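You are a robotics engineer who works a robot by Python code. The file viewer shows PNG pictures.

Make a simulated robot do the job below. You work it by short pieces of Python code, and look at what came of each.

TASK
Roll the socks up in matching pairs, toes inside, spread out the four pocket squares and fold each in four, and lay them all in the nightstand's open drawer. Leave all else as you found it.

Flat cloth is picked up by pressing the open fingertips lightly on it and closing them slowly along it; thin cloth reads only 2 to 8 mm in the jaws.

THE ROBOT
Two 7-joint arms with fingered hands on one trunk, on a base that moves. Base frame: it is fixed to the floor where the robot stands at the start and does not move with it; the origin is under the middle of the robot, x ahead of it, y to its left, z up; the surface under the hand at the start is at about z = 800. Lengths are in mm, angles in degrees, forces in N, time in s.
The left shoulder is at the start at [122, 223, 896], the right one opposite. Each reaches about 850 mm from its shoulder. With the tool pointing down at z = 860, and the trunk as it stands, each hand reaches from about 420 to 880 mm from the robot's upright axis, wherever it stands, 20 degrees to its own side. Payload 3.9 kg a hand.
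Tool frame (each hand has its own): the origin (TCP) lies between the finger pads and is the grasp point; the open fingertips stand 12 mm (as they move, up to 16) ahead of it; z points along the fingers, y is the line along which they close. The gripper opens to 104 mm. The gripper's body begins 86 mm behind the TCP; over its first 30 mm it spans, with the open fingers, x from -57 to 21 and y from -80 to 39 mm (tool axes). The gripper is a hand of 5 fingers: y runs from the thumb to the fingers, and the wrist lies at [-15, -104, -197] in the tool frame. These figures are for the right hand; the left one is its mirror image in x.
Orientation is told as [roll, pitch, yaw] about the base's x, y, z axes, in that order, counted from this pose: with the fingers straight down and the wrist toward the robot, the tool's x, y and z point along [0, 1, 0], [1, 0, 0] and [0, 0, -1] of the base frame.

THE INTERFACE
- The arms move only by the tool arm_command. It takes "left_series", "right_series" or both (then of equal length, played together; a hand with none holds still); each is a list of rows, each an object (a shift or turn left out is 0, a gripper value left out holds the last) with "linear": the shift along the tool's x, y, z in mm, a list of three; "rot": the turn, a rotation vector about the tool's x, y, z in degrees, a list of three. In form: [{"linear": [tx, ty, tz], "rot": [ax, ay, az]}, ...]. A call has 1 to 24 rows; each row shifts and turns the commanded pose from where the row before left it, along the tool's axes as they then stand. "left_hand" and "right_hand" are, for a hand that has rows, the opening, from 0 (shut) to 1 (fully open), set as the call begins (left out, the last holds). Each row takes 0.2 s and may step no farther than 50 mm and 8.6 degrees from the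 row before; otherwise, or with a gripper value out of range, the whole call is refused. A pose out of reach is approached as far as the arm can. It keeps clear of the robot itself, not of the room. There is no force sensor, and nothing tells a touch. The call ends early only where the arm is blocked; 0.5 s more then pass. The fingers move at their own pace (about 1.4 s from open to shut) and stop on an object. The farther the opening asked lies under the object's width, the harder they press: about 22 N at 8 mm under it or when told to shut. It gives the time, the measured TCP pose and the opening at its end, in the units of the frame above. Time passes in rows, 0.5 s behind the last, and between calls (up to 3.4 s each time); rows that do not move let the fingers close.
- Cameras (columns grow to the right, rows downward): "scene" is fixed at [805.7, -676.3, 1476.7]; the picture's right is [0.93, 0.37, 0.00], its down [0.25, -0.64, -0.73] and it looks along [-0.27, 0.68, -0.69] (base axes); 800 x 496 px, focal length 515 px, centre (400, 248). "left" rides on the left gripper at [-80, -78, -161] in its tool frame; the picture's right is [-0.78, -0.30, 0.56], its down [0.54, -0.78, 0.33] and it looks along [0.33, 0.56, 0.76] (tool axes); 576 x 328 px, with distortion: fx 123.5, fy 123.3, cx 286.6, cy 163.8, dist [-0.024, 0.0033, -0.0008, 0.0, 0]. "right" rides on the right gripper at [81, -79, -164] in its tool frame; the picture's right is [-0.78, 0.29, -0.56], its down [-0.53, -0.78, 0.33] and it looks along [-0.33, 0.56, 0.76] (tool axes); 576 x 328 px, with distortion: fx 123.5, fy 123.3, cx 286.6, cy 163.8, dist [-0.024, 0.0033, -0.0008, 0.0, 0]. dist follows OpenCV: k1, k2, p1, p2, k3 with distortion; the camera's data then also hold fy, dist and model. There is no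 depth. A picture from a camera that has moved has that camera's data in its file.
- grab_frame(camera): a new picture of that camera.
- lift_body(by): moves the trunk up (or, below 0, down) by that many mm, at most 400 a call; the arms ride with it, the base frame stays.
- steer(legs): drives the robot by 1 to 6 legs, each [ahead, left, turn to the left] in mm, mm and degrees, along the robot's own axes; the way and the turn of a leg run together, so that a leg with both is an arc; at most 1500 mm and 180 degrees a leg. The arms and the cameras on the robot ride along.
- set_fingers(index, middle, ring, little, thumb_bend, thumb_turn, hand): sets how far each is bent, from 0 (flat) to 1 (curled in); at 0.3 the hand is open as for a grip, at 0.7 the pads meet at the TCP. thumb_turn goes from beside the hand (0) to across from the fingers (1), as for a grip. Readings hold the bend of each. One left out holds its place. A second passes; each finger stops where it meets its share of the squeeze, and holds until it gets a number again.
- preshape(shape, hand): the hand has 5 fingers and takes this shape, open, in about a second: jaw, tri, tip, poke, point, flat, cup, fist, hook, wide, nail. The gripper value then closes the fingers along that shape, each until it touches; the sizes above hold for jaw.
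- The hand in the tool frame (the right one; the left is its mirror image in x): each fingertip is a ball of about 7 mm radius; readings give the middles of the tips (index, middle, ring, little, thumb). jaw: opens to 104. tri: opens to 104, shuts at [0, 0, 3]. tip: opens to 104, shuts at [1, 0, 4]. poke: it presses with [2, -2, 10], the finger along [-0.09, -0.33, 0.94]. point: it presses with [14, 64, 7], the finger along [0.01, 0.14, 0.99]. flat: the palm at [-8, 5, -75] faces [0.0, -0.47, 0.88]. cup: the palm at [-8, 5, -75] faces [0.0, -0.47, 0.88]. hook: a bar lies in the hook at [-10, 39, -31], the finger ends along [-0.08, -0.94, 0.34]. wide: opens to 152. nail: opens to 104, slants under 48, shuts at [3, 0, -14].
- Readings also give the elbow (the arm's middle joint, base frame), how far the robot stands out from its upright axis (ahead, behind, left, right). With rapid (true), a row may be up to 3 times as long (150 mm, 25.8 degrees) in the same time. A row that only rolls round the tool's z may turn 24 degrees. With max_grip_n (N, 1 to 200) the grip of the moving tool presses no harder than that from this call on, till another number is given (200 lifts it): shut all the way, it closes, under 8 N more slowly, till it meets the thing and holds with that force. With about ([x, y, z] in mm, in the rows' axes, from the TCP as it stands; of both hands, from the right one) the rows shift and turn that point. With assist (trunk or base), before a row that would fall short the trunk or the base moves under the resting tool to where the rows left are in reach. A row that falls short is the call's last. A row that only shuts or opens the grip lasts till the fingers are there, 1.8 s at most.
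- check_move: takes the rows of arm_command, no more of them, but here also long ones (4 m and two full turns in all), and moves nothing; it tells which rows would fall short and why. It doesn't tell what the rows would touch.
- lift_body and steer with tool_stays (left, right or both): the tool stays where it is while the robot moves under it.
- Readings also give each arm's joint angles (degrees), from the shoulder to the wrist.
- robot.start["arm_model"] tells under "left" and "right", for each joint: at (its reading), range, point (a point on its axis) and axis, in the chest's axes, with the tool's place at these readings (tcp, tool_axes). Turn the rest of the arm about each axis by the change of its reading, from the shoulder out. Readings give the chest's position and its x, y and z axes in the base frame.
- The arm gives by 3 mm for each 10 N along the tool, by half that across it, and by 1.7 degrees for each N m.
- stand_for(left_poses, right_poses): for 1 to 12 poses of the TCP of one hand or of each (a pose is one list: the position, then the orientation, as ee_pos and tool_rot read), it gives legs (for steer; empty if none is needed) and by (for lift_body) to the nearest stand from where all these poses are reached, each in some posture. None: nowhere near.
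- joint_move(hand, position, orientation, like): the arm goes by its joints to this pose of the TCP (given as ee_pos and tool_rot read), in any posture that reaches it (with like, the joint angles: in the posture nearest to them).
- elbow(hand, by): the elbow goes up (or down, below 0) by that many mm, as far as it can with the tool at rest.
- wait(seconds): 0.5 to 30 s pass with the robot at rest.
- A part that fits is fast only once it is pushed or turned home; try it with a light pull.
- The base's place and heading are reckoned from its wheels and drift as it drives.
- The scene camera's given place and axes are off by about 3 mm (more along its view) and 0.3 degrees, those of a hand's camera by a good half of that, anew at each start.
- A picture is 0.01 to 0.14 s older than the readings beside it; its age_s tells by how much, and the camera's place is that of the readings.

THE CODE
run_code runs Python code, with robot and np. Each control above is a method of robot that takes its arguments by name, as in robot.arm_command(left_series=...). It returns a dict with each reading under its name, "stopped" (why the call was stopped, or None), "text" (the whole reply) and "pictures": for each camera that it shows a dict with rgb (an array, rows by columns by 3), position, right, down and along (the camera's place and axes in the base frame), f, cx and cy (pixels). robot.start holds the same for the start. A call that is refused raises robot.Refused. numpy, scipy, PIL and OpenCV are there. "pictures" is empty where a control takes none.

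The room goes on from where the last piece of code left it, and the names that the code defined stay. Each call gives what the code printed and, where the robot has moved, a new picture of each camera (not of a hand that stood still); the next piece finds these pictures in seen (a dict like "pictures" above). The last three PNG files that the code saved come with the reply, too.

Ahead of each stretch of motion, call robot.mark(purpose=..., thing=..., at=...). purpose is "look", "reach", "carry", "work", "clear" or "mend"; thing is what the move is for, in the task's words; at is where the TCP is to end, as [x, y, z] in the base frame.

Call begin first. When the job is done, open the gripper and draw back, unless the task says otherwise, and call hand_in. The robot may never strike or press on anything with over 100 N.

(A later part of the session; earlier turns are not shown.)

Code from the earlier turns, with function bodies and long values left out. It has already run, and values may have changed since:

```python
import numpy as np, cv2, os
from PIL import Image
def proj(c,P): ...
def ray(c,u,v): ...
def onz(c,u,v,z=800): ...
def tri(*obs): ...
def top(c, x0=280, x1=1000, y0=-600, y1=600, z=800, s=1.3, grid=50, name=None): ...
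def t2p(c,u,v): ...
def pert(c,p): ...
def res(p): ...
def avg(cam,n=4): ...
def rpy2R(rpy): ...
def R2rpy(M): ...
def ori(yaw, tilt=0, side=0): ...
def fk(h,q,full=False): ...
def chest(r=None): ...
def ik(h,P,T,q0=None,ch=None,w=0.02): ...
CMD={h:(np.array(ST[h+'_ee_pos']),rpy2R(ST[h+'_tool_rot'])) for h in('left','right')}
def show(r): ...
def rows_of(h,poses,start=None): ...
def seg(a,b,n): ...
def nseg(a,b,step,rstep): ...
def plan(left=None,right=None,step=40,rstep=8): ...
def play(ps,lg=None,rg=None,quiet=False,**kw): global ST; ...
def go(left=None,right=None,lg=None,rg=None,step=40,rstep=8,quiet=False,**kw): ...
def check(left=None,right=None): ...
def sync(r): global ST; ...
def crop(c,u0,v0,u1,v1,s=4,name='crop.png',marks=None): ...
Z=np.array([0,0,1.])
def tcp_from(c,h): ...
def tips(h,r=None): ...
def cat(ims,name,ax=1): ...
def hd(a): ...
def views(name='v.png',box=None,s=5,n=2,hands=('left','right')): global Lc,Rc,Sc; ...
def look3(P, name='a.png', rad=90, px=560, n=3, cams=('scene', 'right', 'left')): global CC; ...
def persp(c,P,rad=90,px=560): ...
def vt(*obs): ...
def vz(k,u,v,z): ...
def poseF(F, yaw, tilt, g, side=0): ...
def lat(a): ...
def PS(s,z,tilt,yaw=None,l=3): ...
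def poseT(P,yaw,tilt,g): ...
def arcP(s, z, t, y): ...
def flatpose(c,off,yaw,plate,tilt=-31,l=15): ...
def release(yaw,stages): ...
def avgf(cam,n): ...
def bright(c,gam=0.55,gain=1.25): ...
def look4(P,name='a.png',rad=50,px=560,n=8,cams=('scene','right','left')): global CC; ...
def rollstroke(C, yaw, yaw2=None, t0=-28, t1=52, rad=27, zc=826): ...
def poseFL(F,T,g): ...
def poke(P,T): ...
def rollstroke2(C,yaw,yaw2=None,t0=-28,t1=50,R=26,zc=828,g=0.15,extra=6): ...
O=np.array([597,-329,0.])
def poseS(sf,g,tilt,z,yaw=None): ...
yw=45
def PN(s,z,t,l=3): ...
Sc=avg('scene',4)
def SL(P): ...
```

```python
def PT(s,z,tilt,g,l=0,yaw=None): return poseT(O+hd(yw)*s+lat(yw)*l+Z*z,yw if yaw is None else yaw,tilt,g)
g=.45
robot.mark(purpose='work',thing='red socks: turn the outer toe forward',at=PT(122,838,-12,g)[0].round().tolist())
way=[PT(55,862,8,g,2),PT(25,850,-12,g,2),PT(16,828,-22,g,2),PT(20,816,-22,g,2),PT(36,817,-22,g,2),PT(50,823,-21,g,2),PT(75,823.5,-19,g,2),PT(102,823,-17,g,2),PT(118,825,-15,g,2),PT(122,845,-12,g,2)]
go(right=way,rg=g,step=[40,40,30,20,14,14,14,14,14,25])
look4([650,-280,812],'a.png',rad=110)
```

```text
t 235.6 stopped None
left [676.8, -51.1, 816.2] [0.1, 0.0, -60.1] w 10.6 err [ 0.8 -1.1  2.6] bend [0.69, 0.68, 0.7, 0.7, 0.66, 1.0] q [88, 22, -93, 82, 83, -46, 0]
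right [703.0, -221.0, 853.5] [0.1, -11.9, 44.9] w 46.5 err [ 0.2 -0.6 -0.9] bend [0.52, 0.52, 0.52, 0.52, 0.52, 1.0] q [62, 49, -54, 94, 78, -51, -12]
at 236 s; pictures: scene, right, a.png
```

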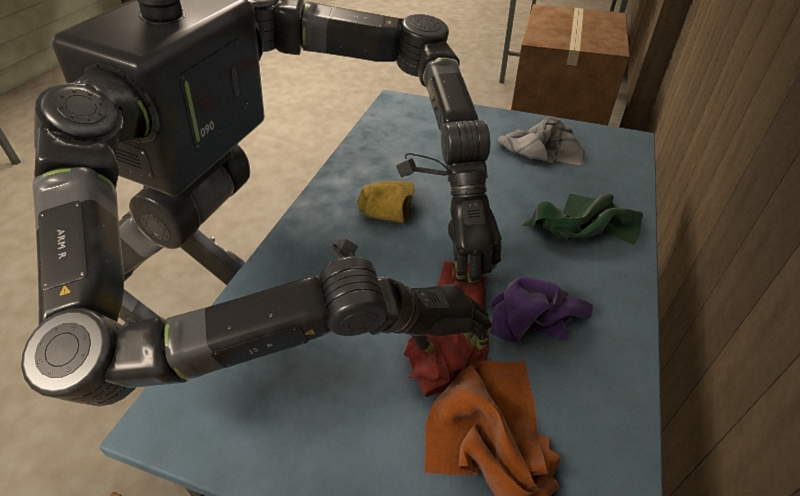

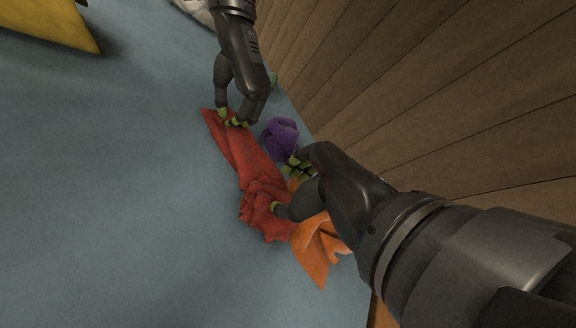

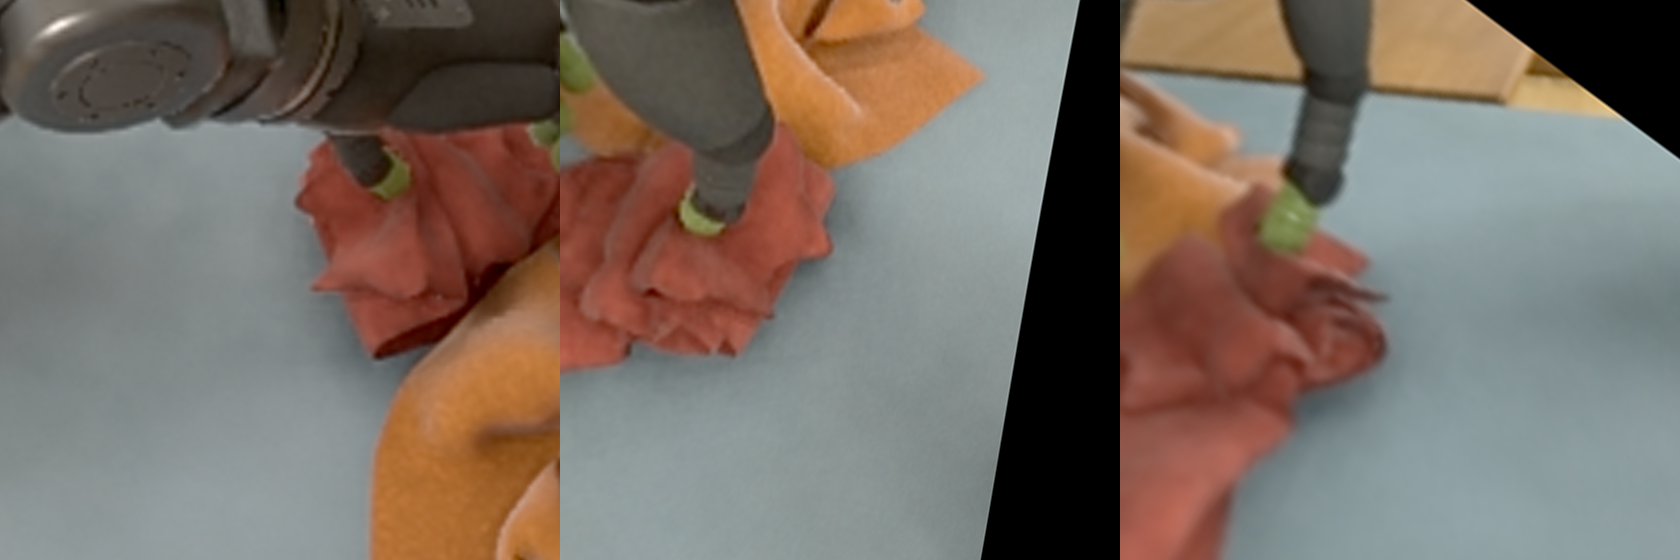

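```python
look4([675,-245,820],'a.png',rad=70,px=640)
Sc=CC['scene'];Rc=CC['right'];Lc=CC['left']
cat([top(Rc,560,780,-360,-40,z=815,s=3),top(Sc,560,780,-360,-40,z=815,s=3)],'t.png')
print(tips('right').round(1))
```

```text
[[ 719.9 -195.7  855.9]
 [ 733.4 -207.   855.8]
 [ 744.4 -219.3  860.1]
 [ 754.3 -229.6  872.3]
 [ 681.6 -242.2  843.9]]
at 236 s; pictures: a.png, t.png
```

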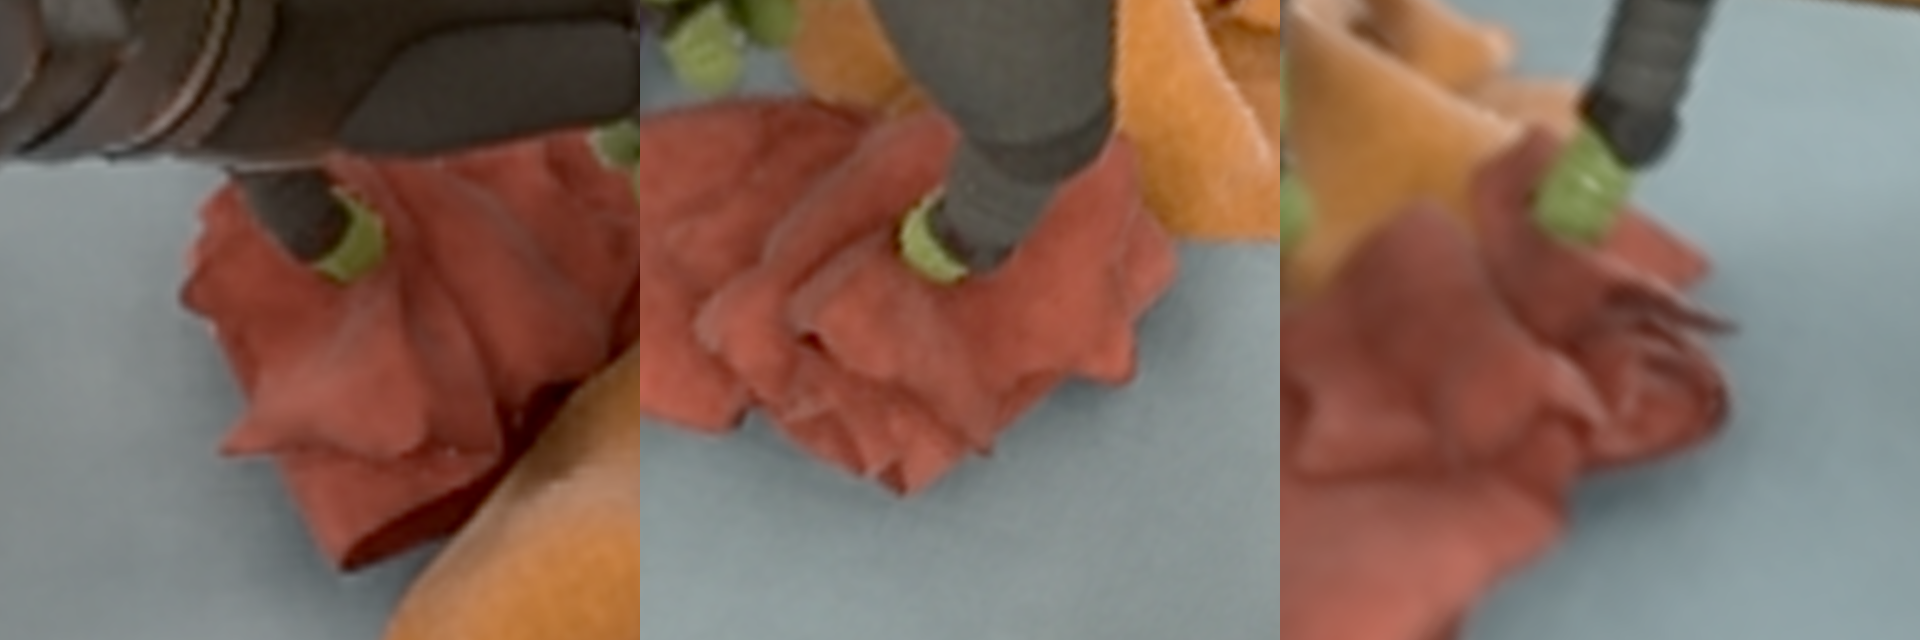

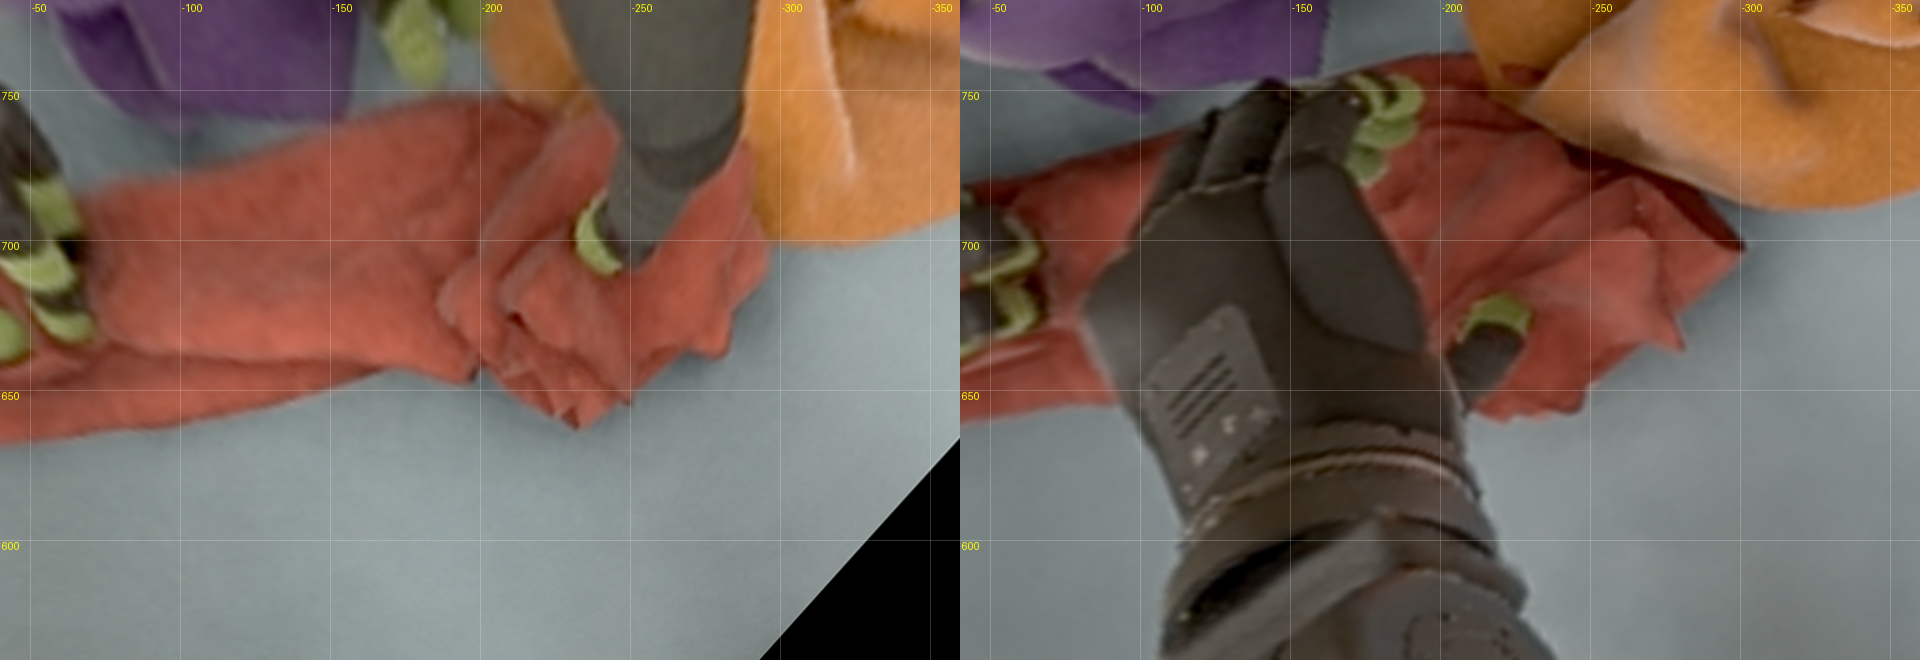

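```python
for n,obs in dict(hornO=(('scene',222,452),('left',1712,268)),
 hornO3=(('scene',222,452),('right',1175,255),('left',1712,268)),
 mid=(('scene',182,298),('right',1130,380)),
 hornI=(('scene',200,212),('right',990,450),('left',1738,328)),
 hornI2=(('right',990,450),('left',1738,328)),
 hornI3=(('right',1130,380),('left',1738,328)),
 hornI4=(('scene',182,298),('left',1738,328)),
 crestO=(('scene',420,445),('right',1125,135),('left',1535,125)),
 crestI=(('right',795,315),('left',1610,290)),
 ruck=(('right',700,320),('left',1550,365)),
 baseI=(('right',905,495),('left',1728,405)),
 ).items():
    p,e=vt(*obs);print(n,p,e,SL(p))
print('baseO',vz('scene',345,570,803),SL(vz('scene',345,570,803)))
print('baseI',vz('right',905,495,808),SL(vz('right',905,495,808)))
print(SL(tips('right')[4]))
```

```text
hornO [ 663.6 -281.9  816.5] [0.6, 0.6] [ 80.4 -13.8 816.5]
hornO3 [ 670.4 -287.1  825. ] [4.3, 14.3, 12.1] [ 81.5 -22.3 825. ]
mid [ 648.1 -271.   848.9] [5.0, 5.0] [ 77.1   4.9 848.9]
hornI [ 641.8 -241.8  832.6] [7.6, 8.3, 3.0] [ 93.3  30.  832.6]
hornI2 [ 643.9 -249.9  823. ] [1.1, 1.1] [ 89.1  22.8 823. ]
hornI3 [ 661.1 -283.2  803.6] [5.8, 5.8] [ 77.7 -12.9 803.6]
hornI4 [ 645.1 -250.3  823.2] [0.0, 0.0] [ 89.7  21.6 823.2]
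crestO [ 708.8 -282.8  842.6] [1.0, 1.5, 2.0] [111.7 -46.4 842.6]
crestI [ 658.7 -214.3  849.2] [0.4, 0.4] [124.7  37.5 849.2]
ruck [ 661.6 -195.3  843.4] [0.5, 0.5] [140.2  48.9 843.4]
baseI [ 638.6 -232.6  815.6] [1.7, 1.7] [ 97.6  38.7 815.6]
baseO [ 695.6 -294.4  803. ] [ 94.2 -45.3 803. ]
baseI [ 639.7 -232.3  808. ] [ 98.6  38.2 808. ]
[121.2   1.6 843.9]
at 236 s; pictures: none, as the robot has not moved
```

```python
robot.mark(purpose='mend',thing='red socks: free the toe and come over the fold',at=PT(70,872,-11,.45)[0].round().tolist())
go(right=[PT(134,851,-12,g,2),PT(146,857,-12,g,2),PT(146,876,-12,g,2),PT(110,884,-11,g,0),PT(66,872,-11,g,0)],step=[14,14,25,40,40])
look4([675,-245,820],'a.png',rad=80,px=640)
```

```text
t 237.3 stopped None
left [676.8, -51.0, 816.2] [0.1, 0.0, -60.1] w 10.6 err [ 0.8 -1.   2.6] bend [0.69, 0.68, 0.7, 0.7, 0.66, 1.0] q [88, 22, -93, 82, 83, -46, 0]
right [664.9, -261.2, 880.2] [-0.1, -11.3, 45.0] w 46.5 err [ 0.2  0.1 -0.6] bend [0.52, 0.52, 0.52, 0.52, 0.52, 1.0] q [60, 59, -50, 102, 83, -53, -12]
at 237 s; pictures: scene, right, a.png
```

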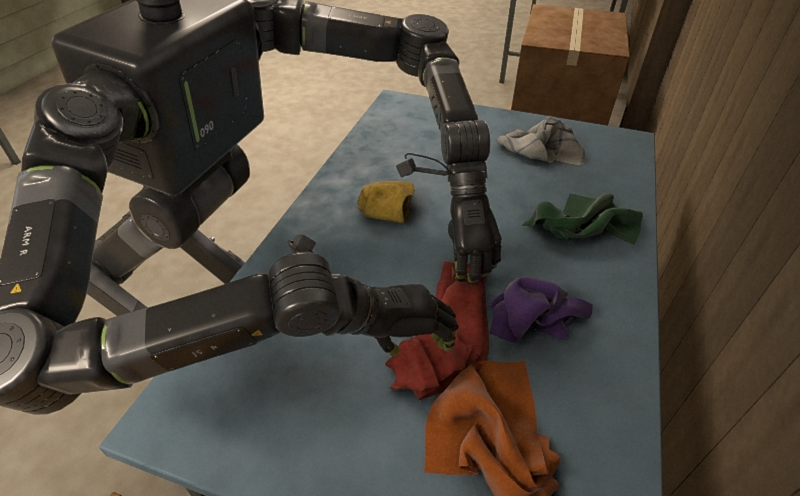

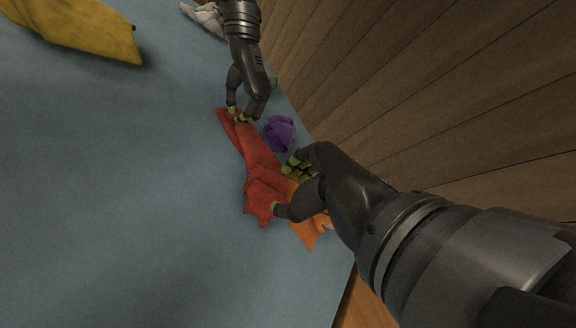

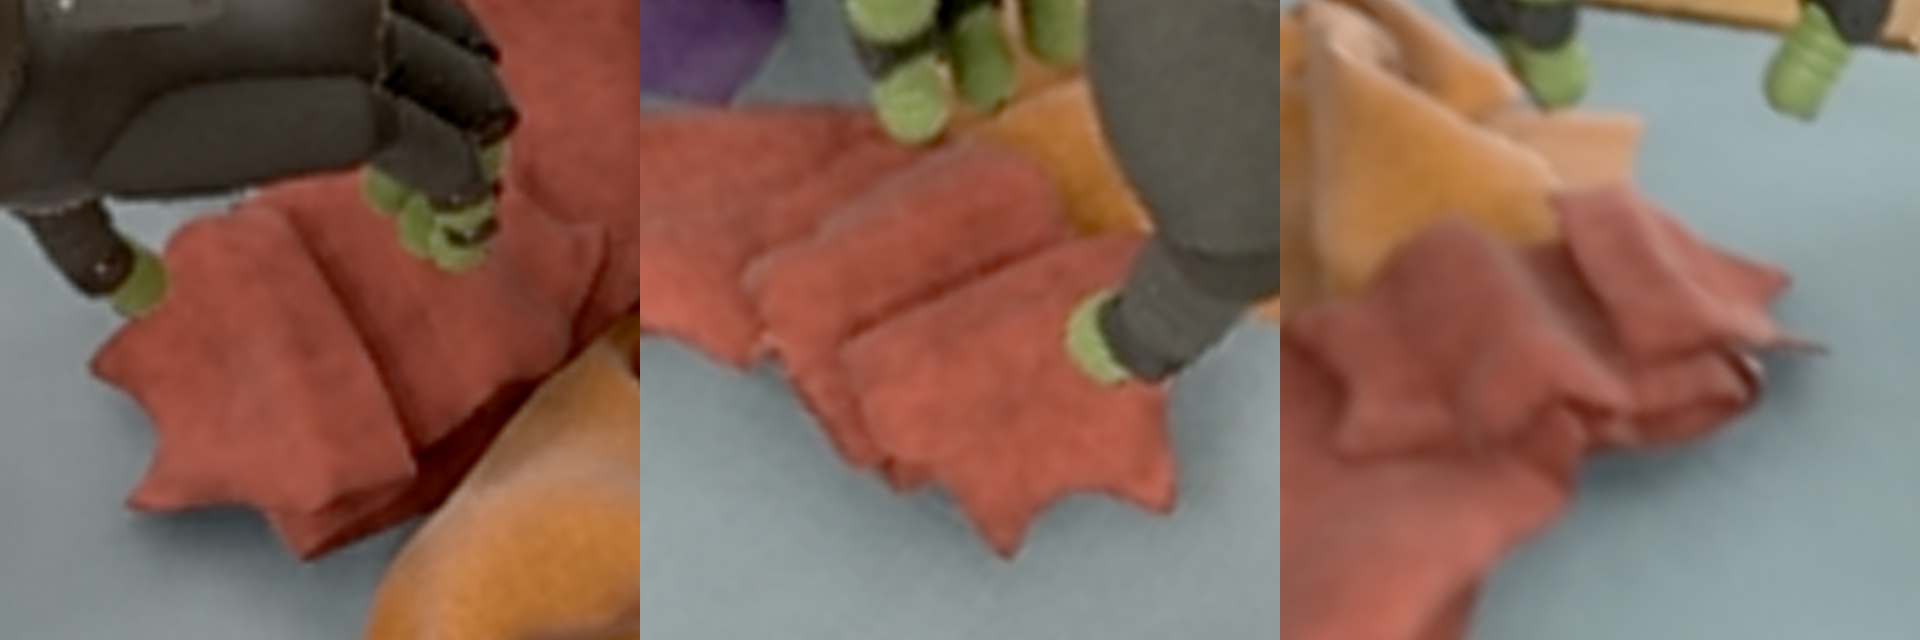

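```python
for n,obs in dict(hornO=(('scene',128,503),('right',1170,512),('left',1790,275)),
 hornI=(('scene',92,368),('right',1005,556),('left',1830,352)),
 notch=(('scene',160,440),('right',1075,488)),
 crestO=(('scene',412,468),('right',1140,232),('left',1552,190)),
 crestI=(('scene',280,210),('right',842,345),('left',1630,355)),
 ruckI=(('right',748,275),('left',1550,372)),
 ruckO=(('scene',570,345),('left',1455,218)),
 ruckO2=(('right',1020,150),('left',1455,218)),
 baseI=(('right',897,490),('left',1755,395)),
 innerHornO=(('scene',600,228),('left',1292,318)),
 ).items():
    p,e=vt(*obs);print(n,p,e,SL(p))
print('baseO',vz('scene',305,558,803),SL(vz('scene',305,558,803)))
print(SL(vz('left',1340,452,812)))
Sc=CC['scene'];Rc=CC['right'];Lc=CC['left']
cat([top(Rc,560,780,-360,-40,z=815,s=3),top(Sc,560,780,-360,-40,z=815,s=3)],'t.png')
```

```text
hornO [ 642.8 -303.5  808.9] [0.9, 1.7, 1.1] [ 50.4 -14.4 808.9]
hornI [ 621.8 -269.   810.2] [0.7, 1.1, 0.8] [ 60.   24.9 810.2]
notch [ 644.2 -280.9  804.1] [0.0, 0.0] [ 67.4   0.6 804.1]
crestO [ 709.2 -285.3  828.9] [1.1, 2.0, 1.6] [110.2 -48.4 828.9]
crestI [ 656.4 -221.4  828.6] [0.8, 1.0, 0.7] [118.1  34.1 828.6]
ruckI [ 663.2 -196.6  838.4] [0.2, 0.2] [140.4  46.8 838.4]
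ruckO [ 730.2 -250.2  835.6] [9.5, 9.5] [149.9 -38.5 835.6]
ruckO2 [ 719.6 -250.2  836.7] [0.6, 0.6] [142.4 -31.  836.7]
baseI [ 631.2 -241.   812.3] [1.3, 1.3] [ 86.4  38.  812.3]
innerHornO [ 736.  -202.9  828.1] [0.1, 0.1] [187.5  -9.1 828.1]
baseO [ 688.6 -302.3  803. ] [ 83.7 -45.9 803. ]
[183.4  24.5 812. ]
at 237 s; pictures: t.png
```

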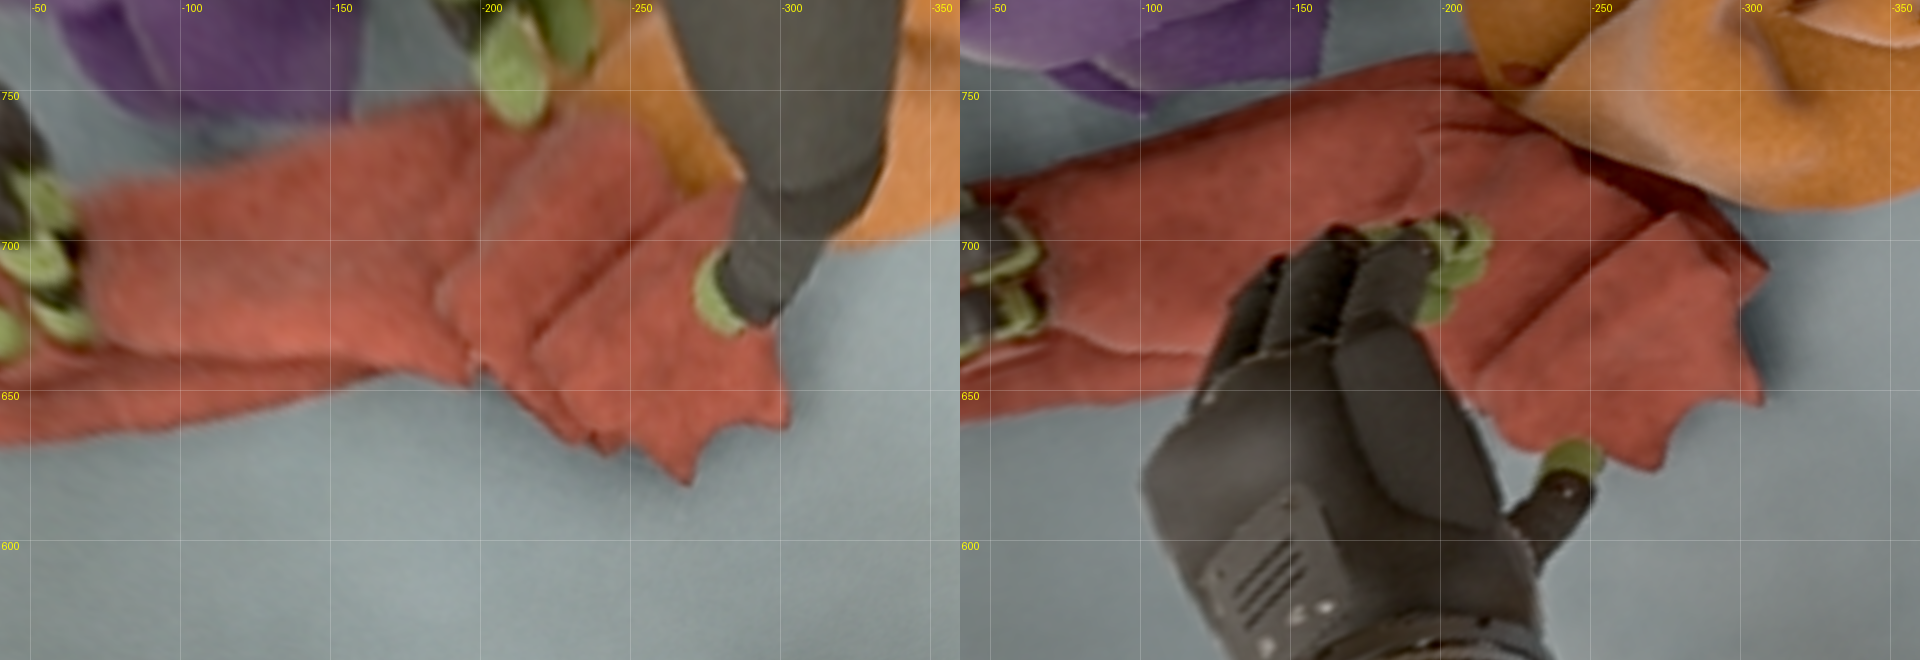

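```python
g=.4
for w in [PT(50,809.5,-34,g,1),PT(76,820,-34,0,1)]: print(ik('right',*w)[1:3])
robot.mark(purpose='mend',thing='red socks: pinch the outer toe',at=PT(76,819,-34,0,1)[0].round().tolist())
go(right=[PT(48,835,-28,g,1),PT(48,812,-34,g,1),PT(54,809.3,-34,g,1),PT(75,809.3,-34,g,1),PT(76,816,-34,g,1)],rg=g,step=[30,16,8,8,8])
print(SL(tips('right')[4]),SL(tips('right')[0]))
look4([655,-270,820],'a.png',rad=60,px=640)
```

```text
(0.0, 0.0)
(0.0, 0.0)
t 239.7 stopped None
left [676.7, -51.1, 816.2] [0.1, 0.0, -60.1] w 10.6 err [ 0.7 -1.1  2.6] bend [0.69, 0.68, 0.7, 0.7, 0.66, 1.0] q [88, 22, -93, 82, 83, -46, 0]
right [665.5, -258.8, 833.3] [0.4, -34.0, 44.9] w 41.9 err [ 0.1  0.3 -1. ] bend [0.54, 0.54, 0.54, 0.54, 0.54, 1.0] q [37, 61, -42, 100, 109, -23, -47]
[ 75.9   2.  814.2] [122.7   7.6 845.4]
at 240 s; pictures: scene, right, a.png
```

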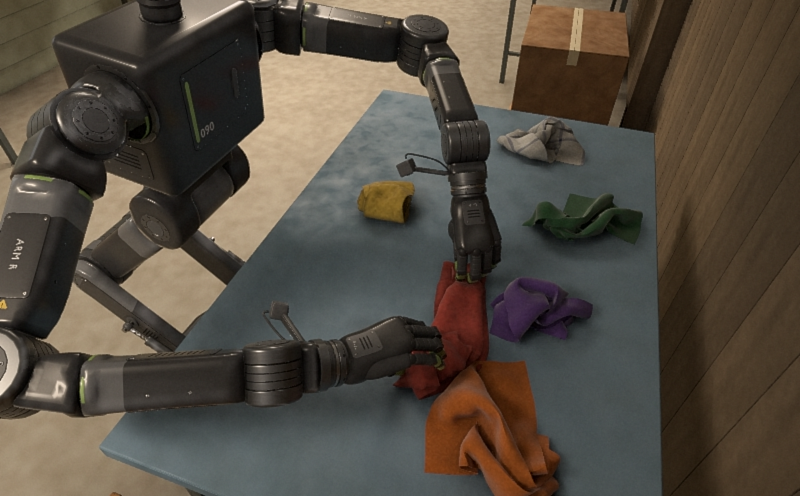

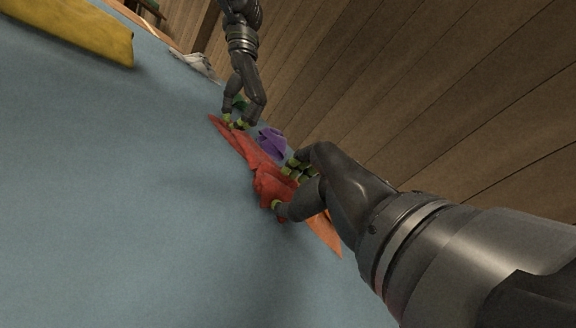

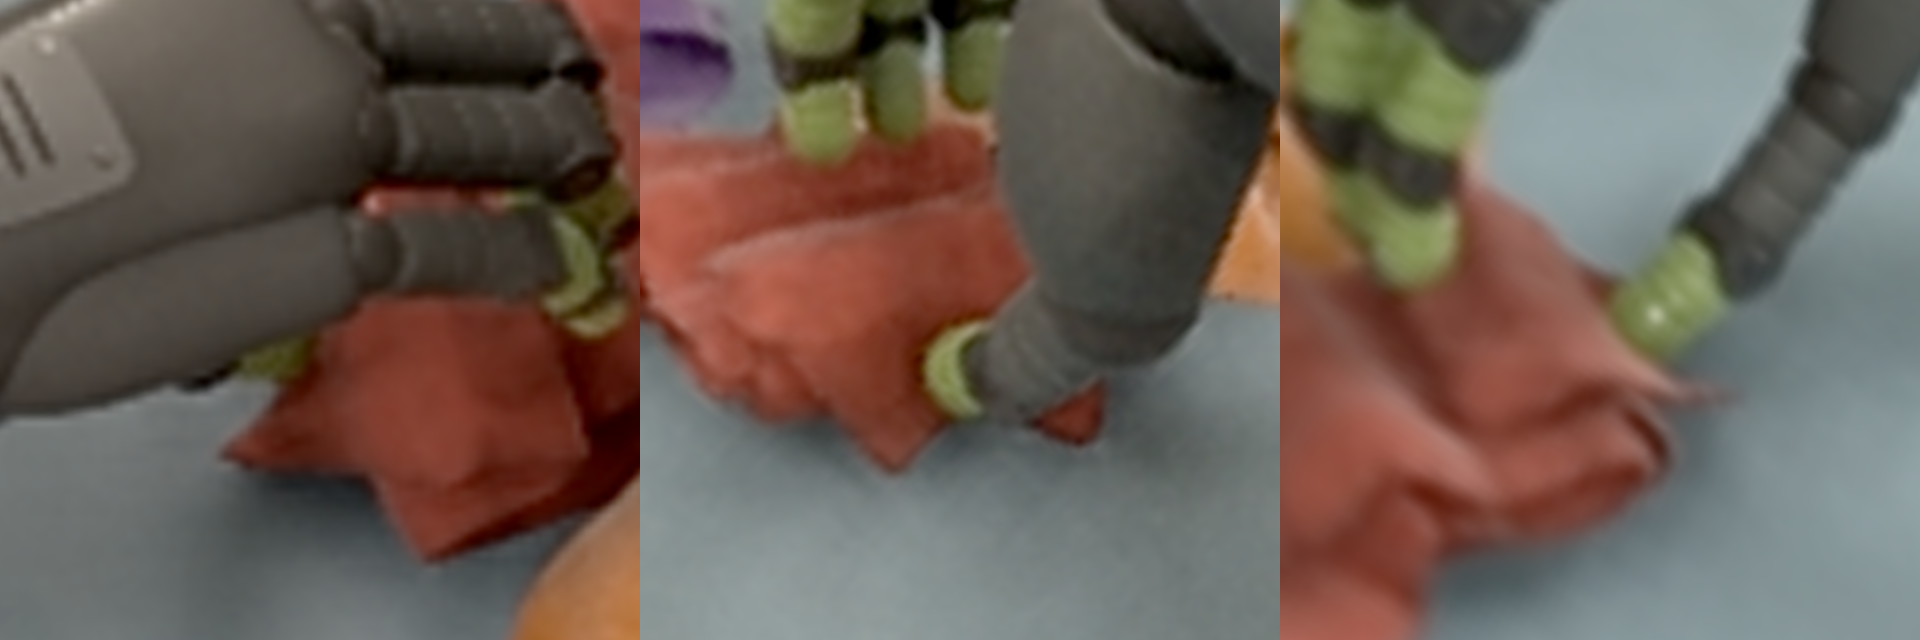

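```python
play(dict(right=[PT(77,816,-34,gg,1) for gg in (.3,.15,.02,0,0)]),rg=0,max_grip_n=7)
robot.mark(purpose='mend',thing='red socks: pull the foot straight',at=PT(50,842,-28,0,1)[0].round().tolist())
go(right=[PT(68,830,-32,0,1),PT(50,842,-28,0,1)],step=12)
look4([645,-280,825],'a.png',rad=70,px=640)
```

```text
t 241.2 stopped None
left [676.7, -51.1, 816.2] [0.1, 0.0, -60.1] w 10.6 err [ 0.7 -1.1  2.6] bend [0.69, 0.68, 0.7, 0.7, 0.66, 1.0] q [88, 22, -93, 82, 83, -46, 0]
right [654.5, -271.1, 822.2] [0.3, -34.0, 44.9] w 2.6 err [ 0.5 -0.5 -0.5] bend [0.69, 0.69, 0.7, 0.7, 0.67, 1.0] q [33, 63, -40, 100, 115, -23, -54]
t 242.7 stopped None
left [676.8, -51.1, 816.1] [0.1, 0.0, -60.1] w 10.6 err [ 0.8 -1.1  2.5] bend [0.69, 0.68, 0.7, 0.7, 0.66, 1.0] q [88, 22, -93, 82, 83, -46, 0]
right [635.4, -289.2, 847.3] [0.2, -28.3, 44.9] w 0.0 err [ 0.1  0.1 -0.9] bend [0.7, 0.71, 0.72, 0.72, 0.7, 1.0] q [39, 70, -44, 106, 108, -26, -40]
at 243 s; pictures: scene, right, a.png
```

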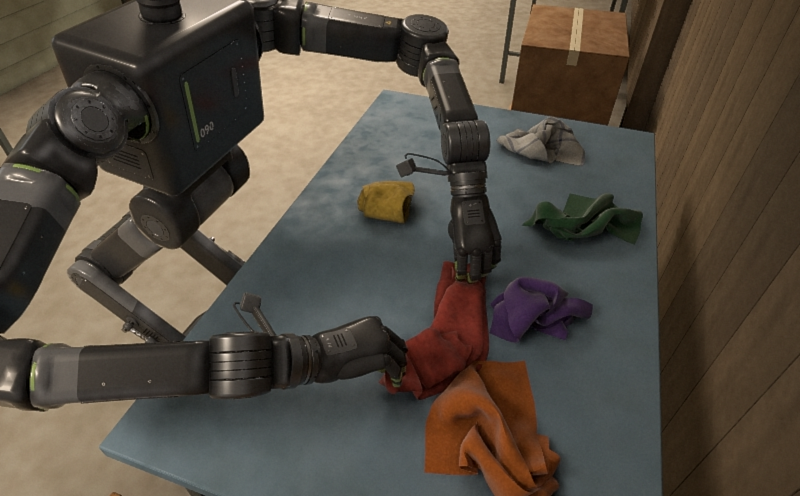

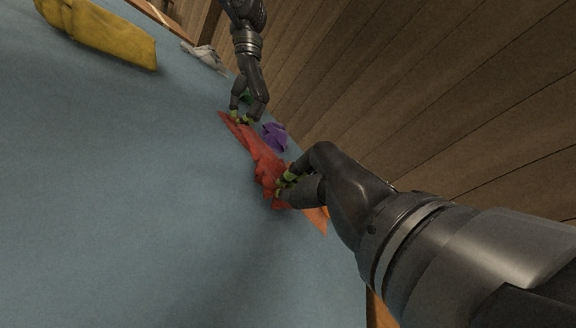

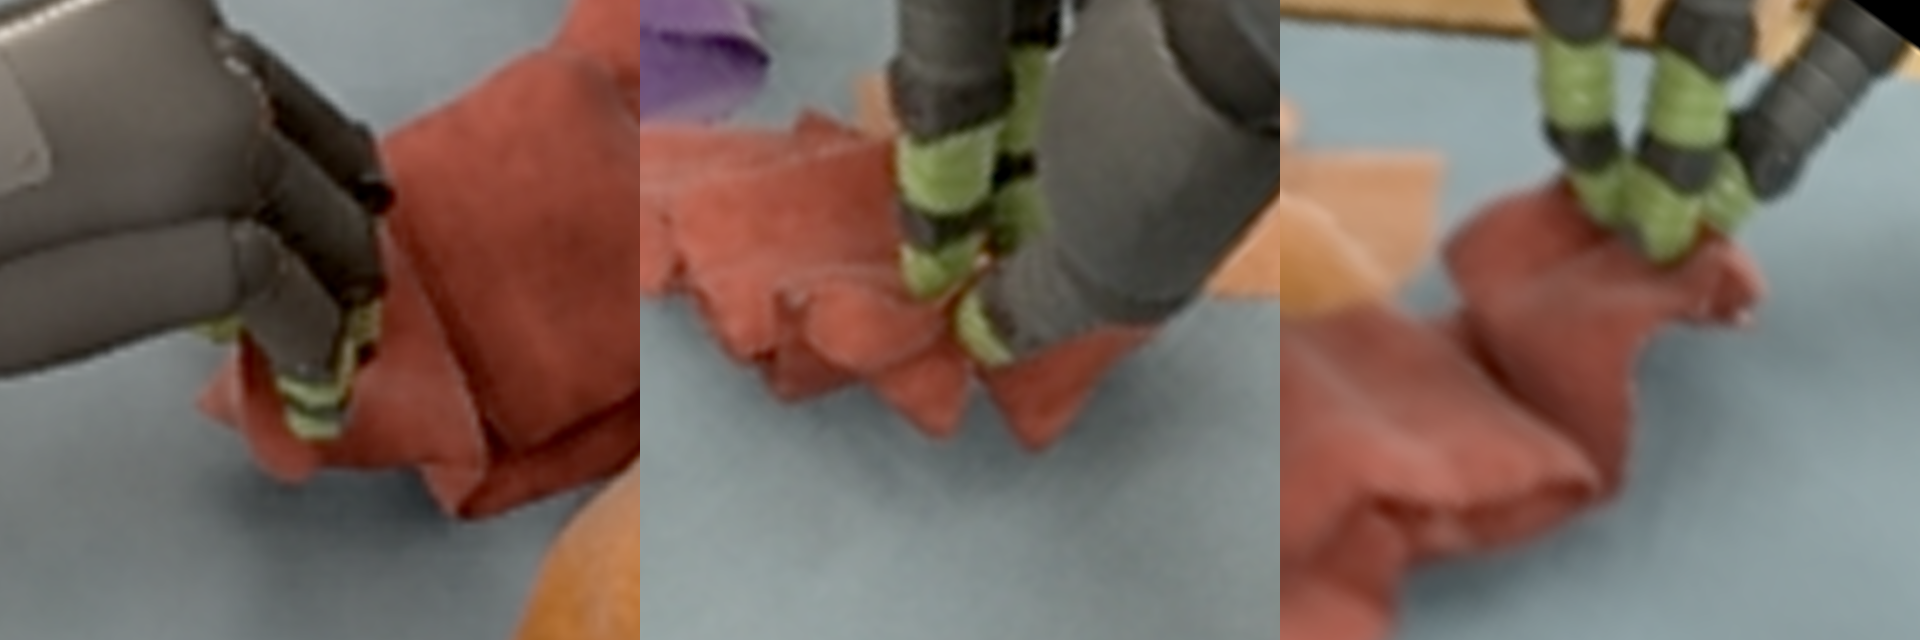

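```python
robot.mark(purpose='mend',thing='red socks: pull the foot straight',at=PT(-8,828,-15,0,1)[0].round().tolist())
go(right=[PT(20,834,-22,0,1),PT(-8,828,-15,0,1)],step=14)
look4([645,-280,815],'a.png',rad=110,px=640)
```

```text
t 244.4 stopped None
left [676.7, -51.1, 816.2] [0.1, 0.0, -60.1] w 10.6 err [ 0.7 -1.1  2.6] bend [0.69, 0.68, 0.7, 0.7, 0.66, 1.0] q [88, 22, -93, 82, 83, -46, 0]
right [595.1, -329.7, 832.4] [0.3, -15.0, 44.7] w 0.0 err [-0.1 -0.3 -0.4] bend [0.7, 0.71, 0.72, 0.72, 0.7, 1.0] q [41, 77, -47, 109, 100, -35, -30]
at 245 s; pictures: scene, right, a.png
```

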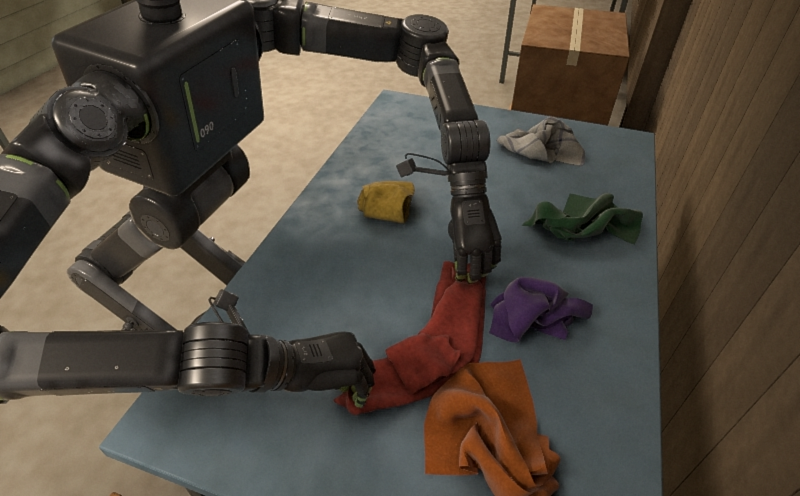

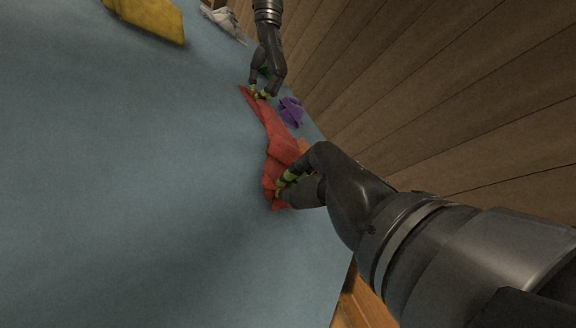

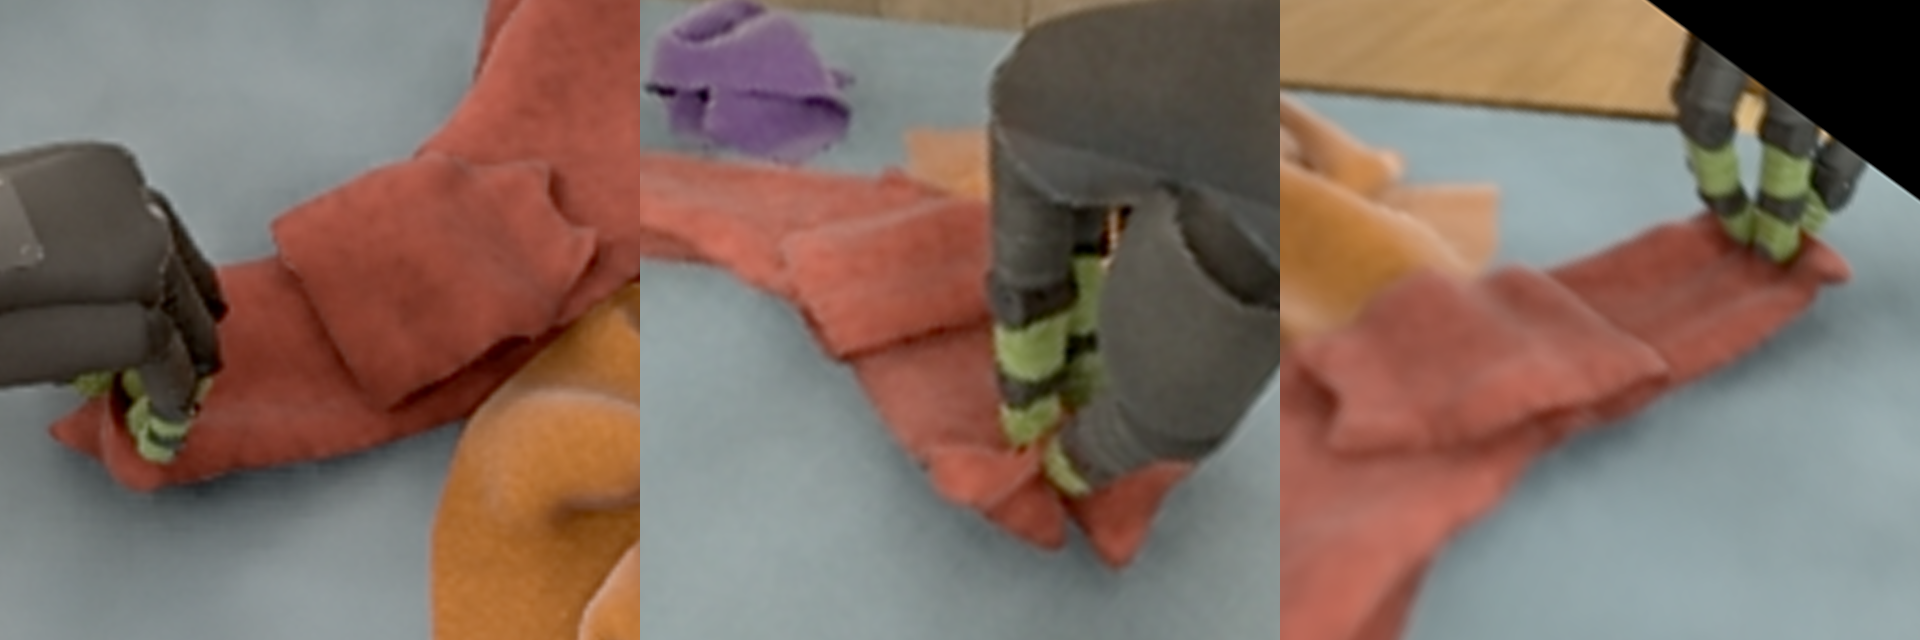

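```python
for n,obs in dict(foldI=(('scene',275,225),('right',835,355),('left',1670,372)),
 hornO=(('scene',52,432),('right',1118,568)),
 hornI=(('right',1060,545),('left',1850,275)),
 ).items():
    p,e=vt(*obs);print(n,p,e,SL(p))
print('foldO',SL(vz('scene',385,408,812)),'inner horns',SL(vz('scene',545,163,815)),SL(vz('scene',595,232,820)),SL(vz('scene',555,205,815)))
print(SL(tips('right')[4]),SL(tips('right')[0]))
top(CC['scene'],520,800,-420,0,z=808,s=3,name='t.png')
```

```text
foldI [ 614.  -250.3  816.7] [1.7, 2.3, 1.9] [ 67.7  43.6 816.7]
hornO [ 575.3 -350.4  804.6] [0.6, 0.6] [-30.5   0.2 804.6]
hornI [ 565.6 -336.5  816.5] [1.4, 1.4] [-27.5  16.9 816.5]
foldO [ 75.9 -38.5 812. ] inner horns [169.3  31.3 815. ] [170.2  -5.9 820. ] [164.4  13.1 815. ]
[-10.7   0.8 826.2] [  2.1   7.8 829. ]
at 245 s; pictures: t.png
```

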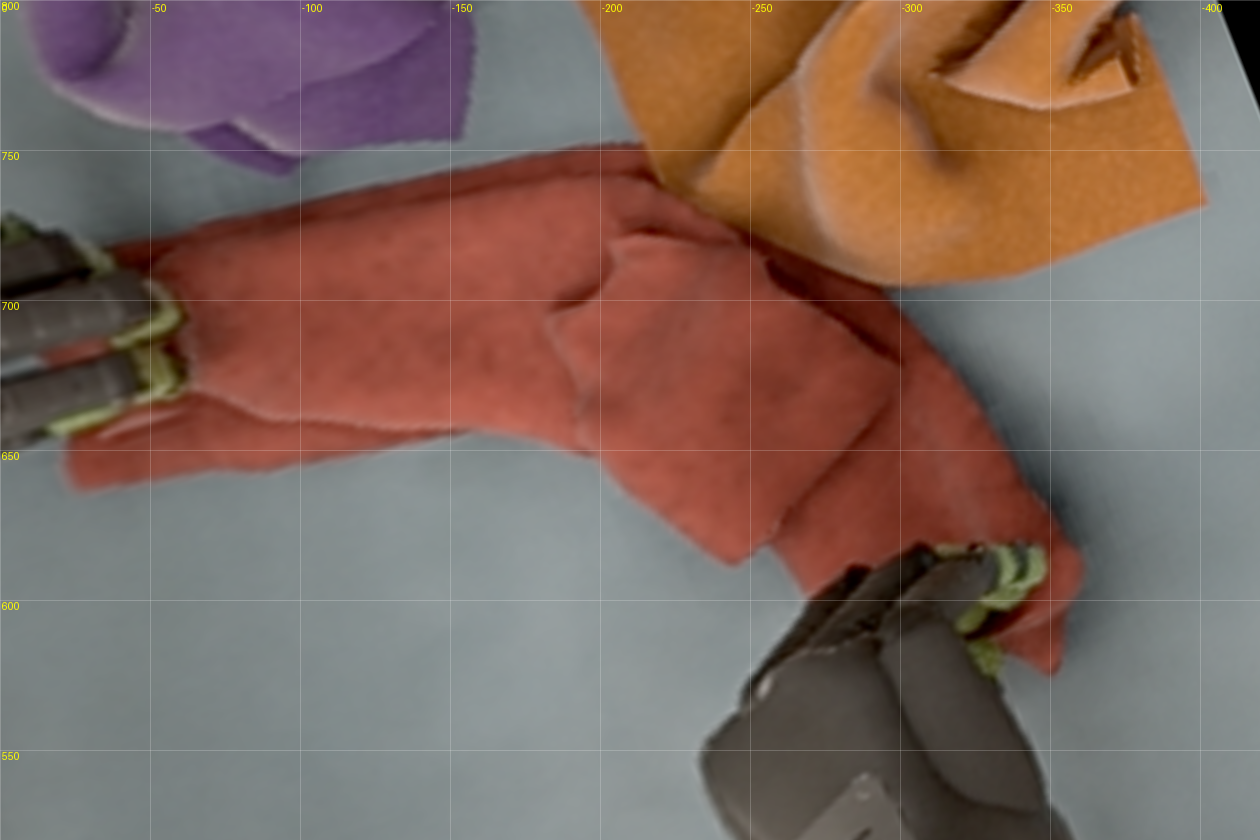

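```python
robot.mark(purpose='work',thing='red socks: fold the outer toe in',at=PS(132,838,30,l=1)[0].round().tolist())
arc=[PS(4,848,-12,l=1),PS(22,864,-5,l=1),PS(46,874,3,l=1),PS(72,876,11,l=1),PS(97,869,19,l=1),PS(119,856,25,l=1),PS(133,840,30,l=1)]
go(right=arc,step=30)
print(tips('right').round(1))
look4([665,-255,820],'a.png',rad=80,px=640)
```

```text
t 246.4 stopped None
left [676.6, -51.0, 816.3] [0.1, -0.1, -60.1] w 10.6 err [ 0.6 -1.   2.7] bend [0.69, 0.68, 0.7, 0.7, 0.66, 1.0] q [88, 22, -93, 82, 83, -46, 1]
right [690.6, -234.6, 839.7] [0.1, 30.2, 44.8] w 0.0 err [ 0.3 -0.4 -0.3] bend [0.7, 0.71, 0.72, 0.72, 0.7, 1.0] q [80, 29, -66, 68, 72, -92, -10]
[[ 686.  -229.5  834.5]
 [ 697.9 -242.5  835. ]
 [ 710.2 -255.   839.6]
 [ 725.6 -259.8  849.4]
 [ 684.1 -242.6  840.9]]
at 246 s; pictures: scene, right, a.png
```

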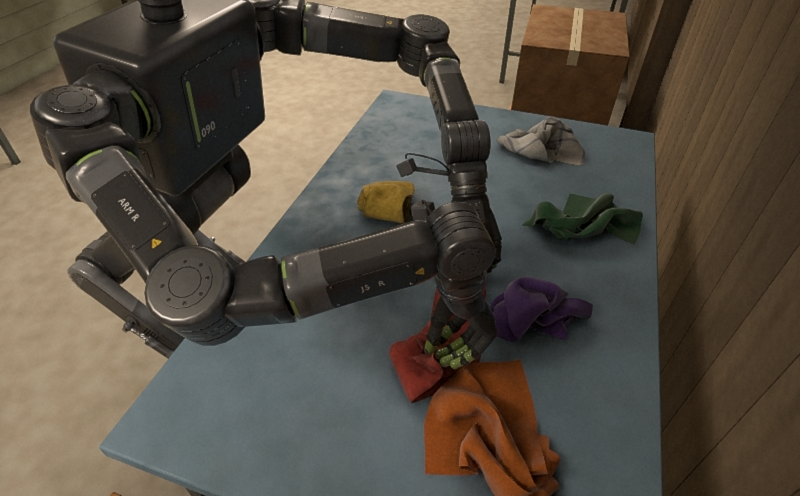

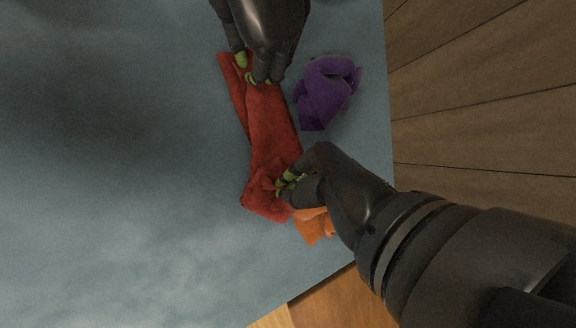

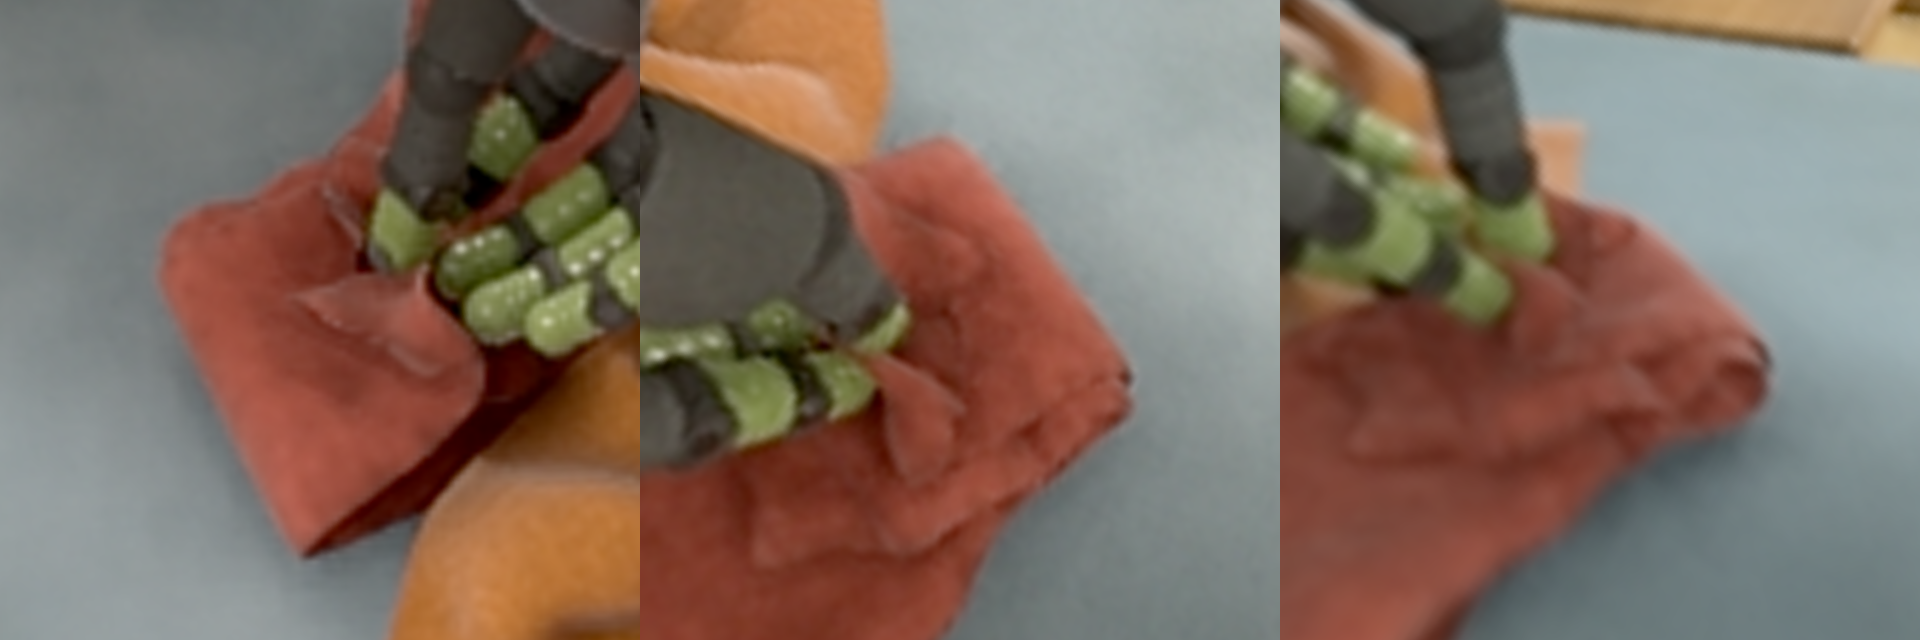

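```python
robot.mark(purpose='clear',thing='red socks: let go of the toe',at=PT(134,862,10,.3,1)[0].round().tolist())
play(dict(right=[PT(127,842,27,.08,1),PT(130,845,22,.2,1),PT(134,850,16,.3,1),PT(136,862,10,.3,1)]),rg=.3,quiet=True)
robot.mark(purpose='reach',thing='red socks: the fold',at=PT(54,850,-11,.3,0)[0].round().tolist())
go(right=[PT(100,870,0,.3,0),PT(54,852,-11,.3,0)],step=35)
look4([665,-255,815],'a.png',rad=80,px=640)
```

```text
t 248.9 stopped None
left [676.8, -50.9, 816.1] [0.1, 0.0, -60.1] w 10.6 err [ 0.8 -0.9  2.5] bend [0.69, 0.68, 0.7, 0.7, 0.66, 1.0] q [88, 22, -93, 82, 83, -46, 0]
right [651.6, -275.4, 859.6] [0.1, -11.3, 44.9] w 30.7 err [ 0.8 -0.2  0.2] bend [0.58, 0.58, 0.58, 0.58, 0.58, 1.0] q [54, 61, -47, 103, 84, -51, -15]
at 249 s; pictures: scene, right, a.png
```

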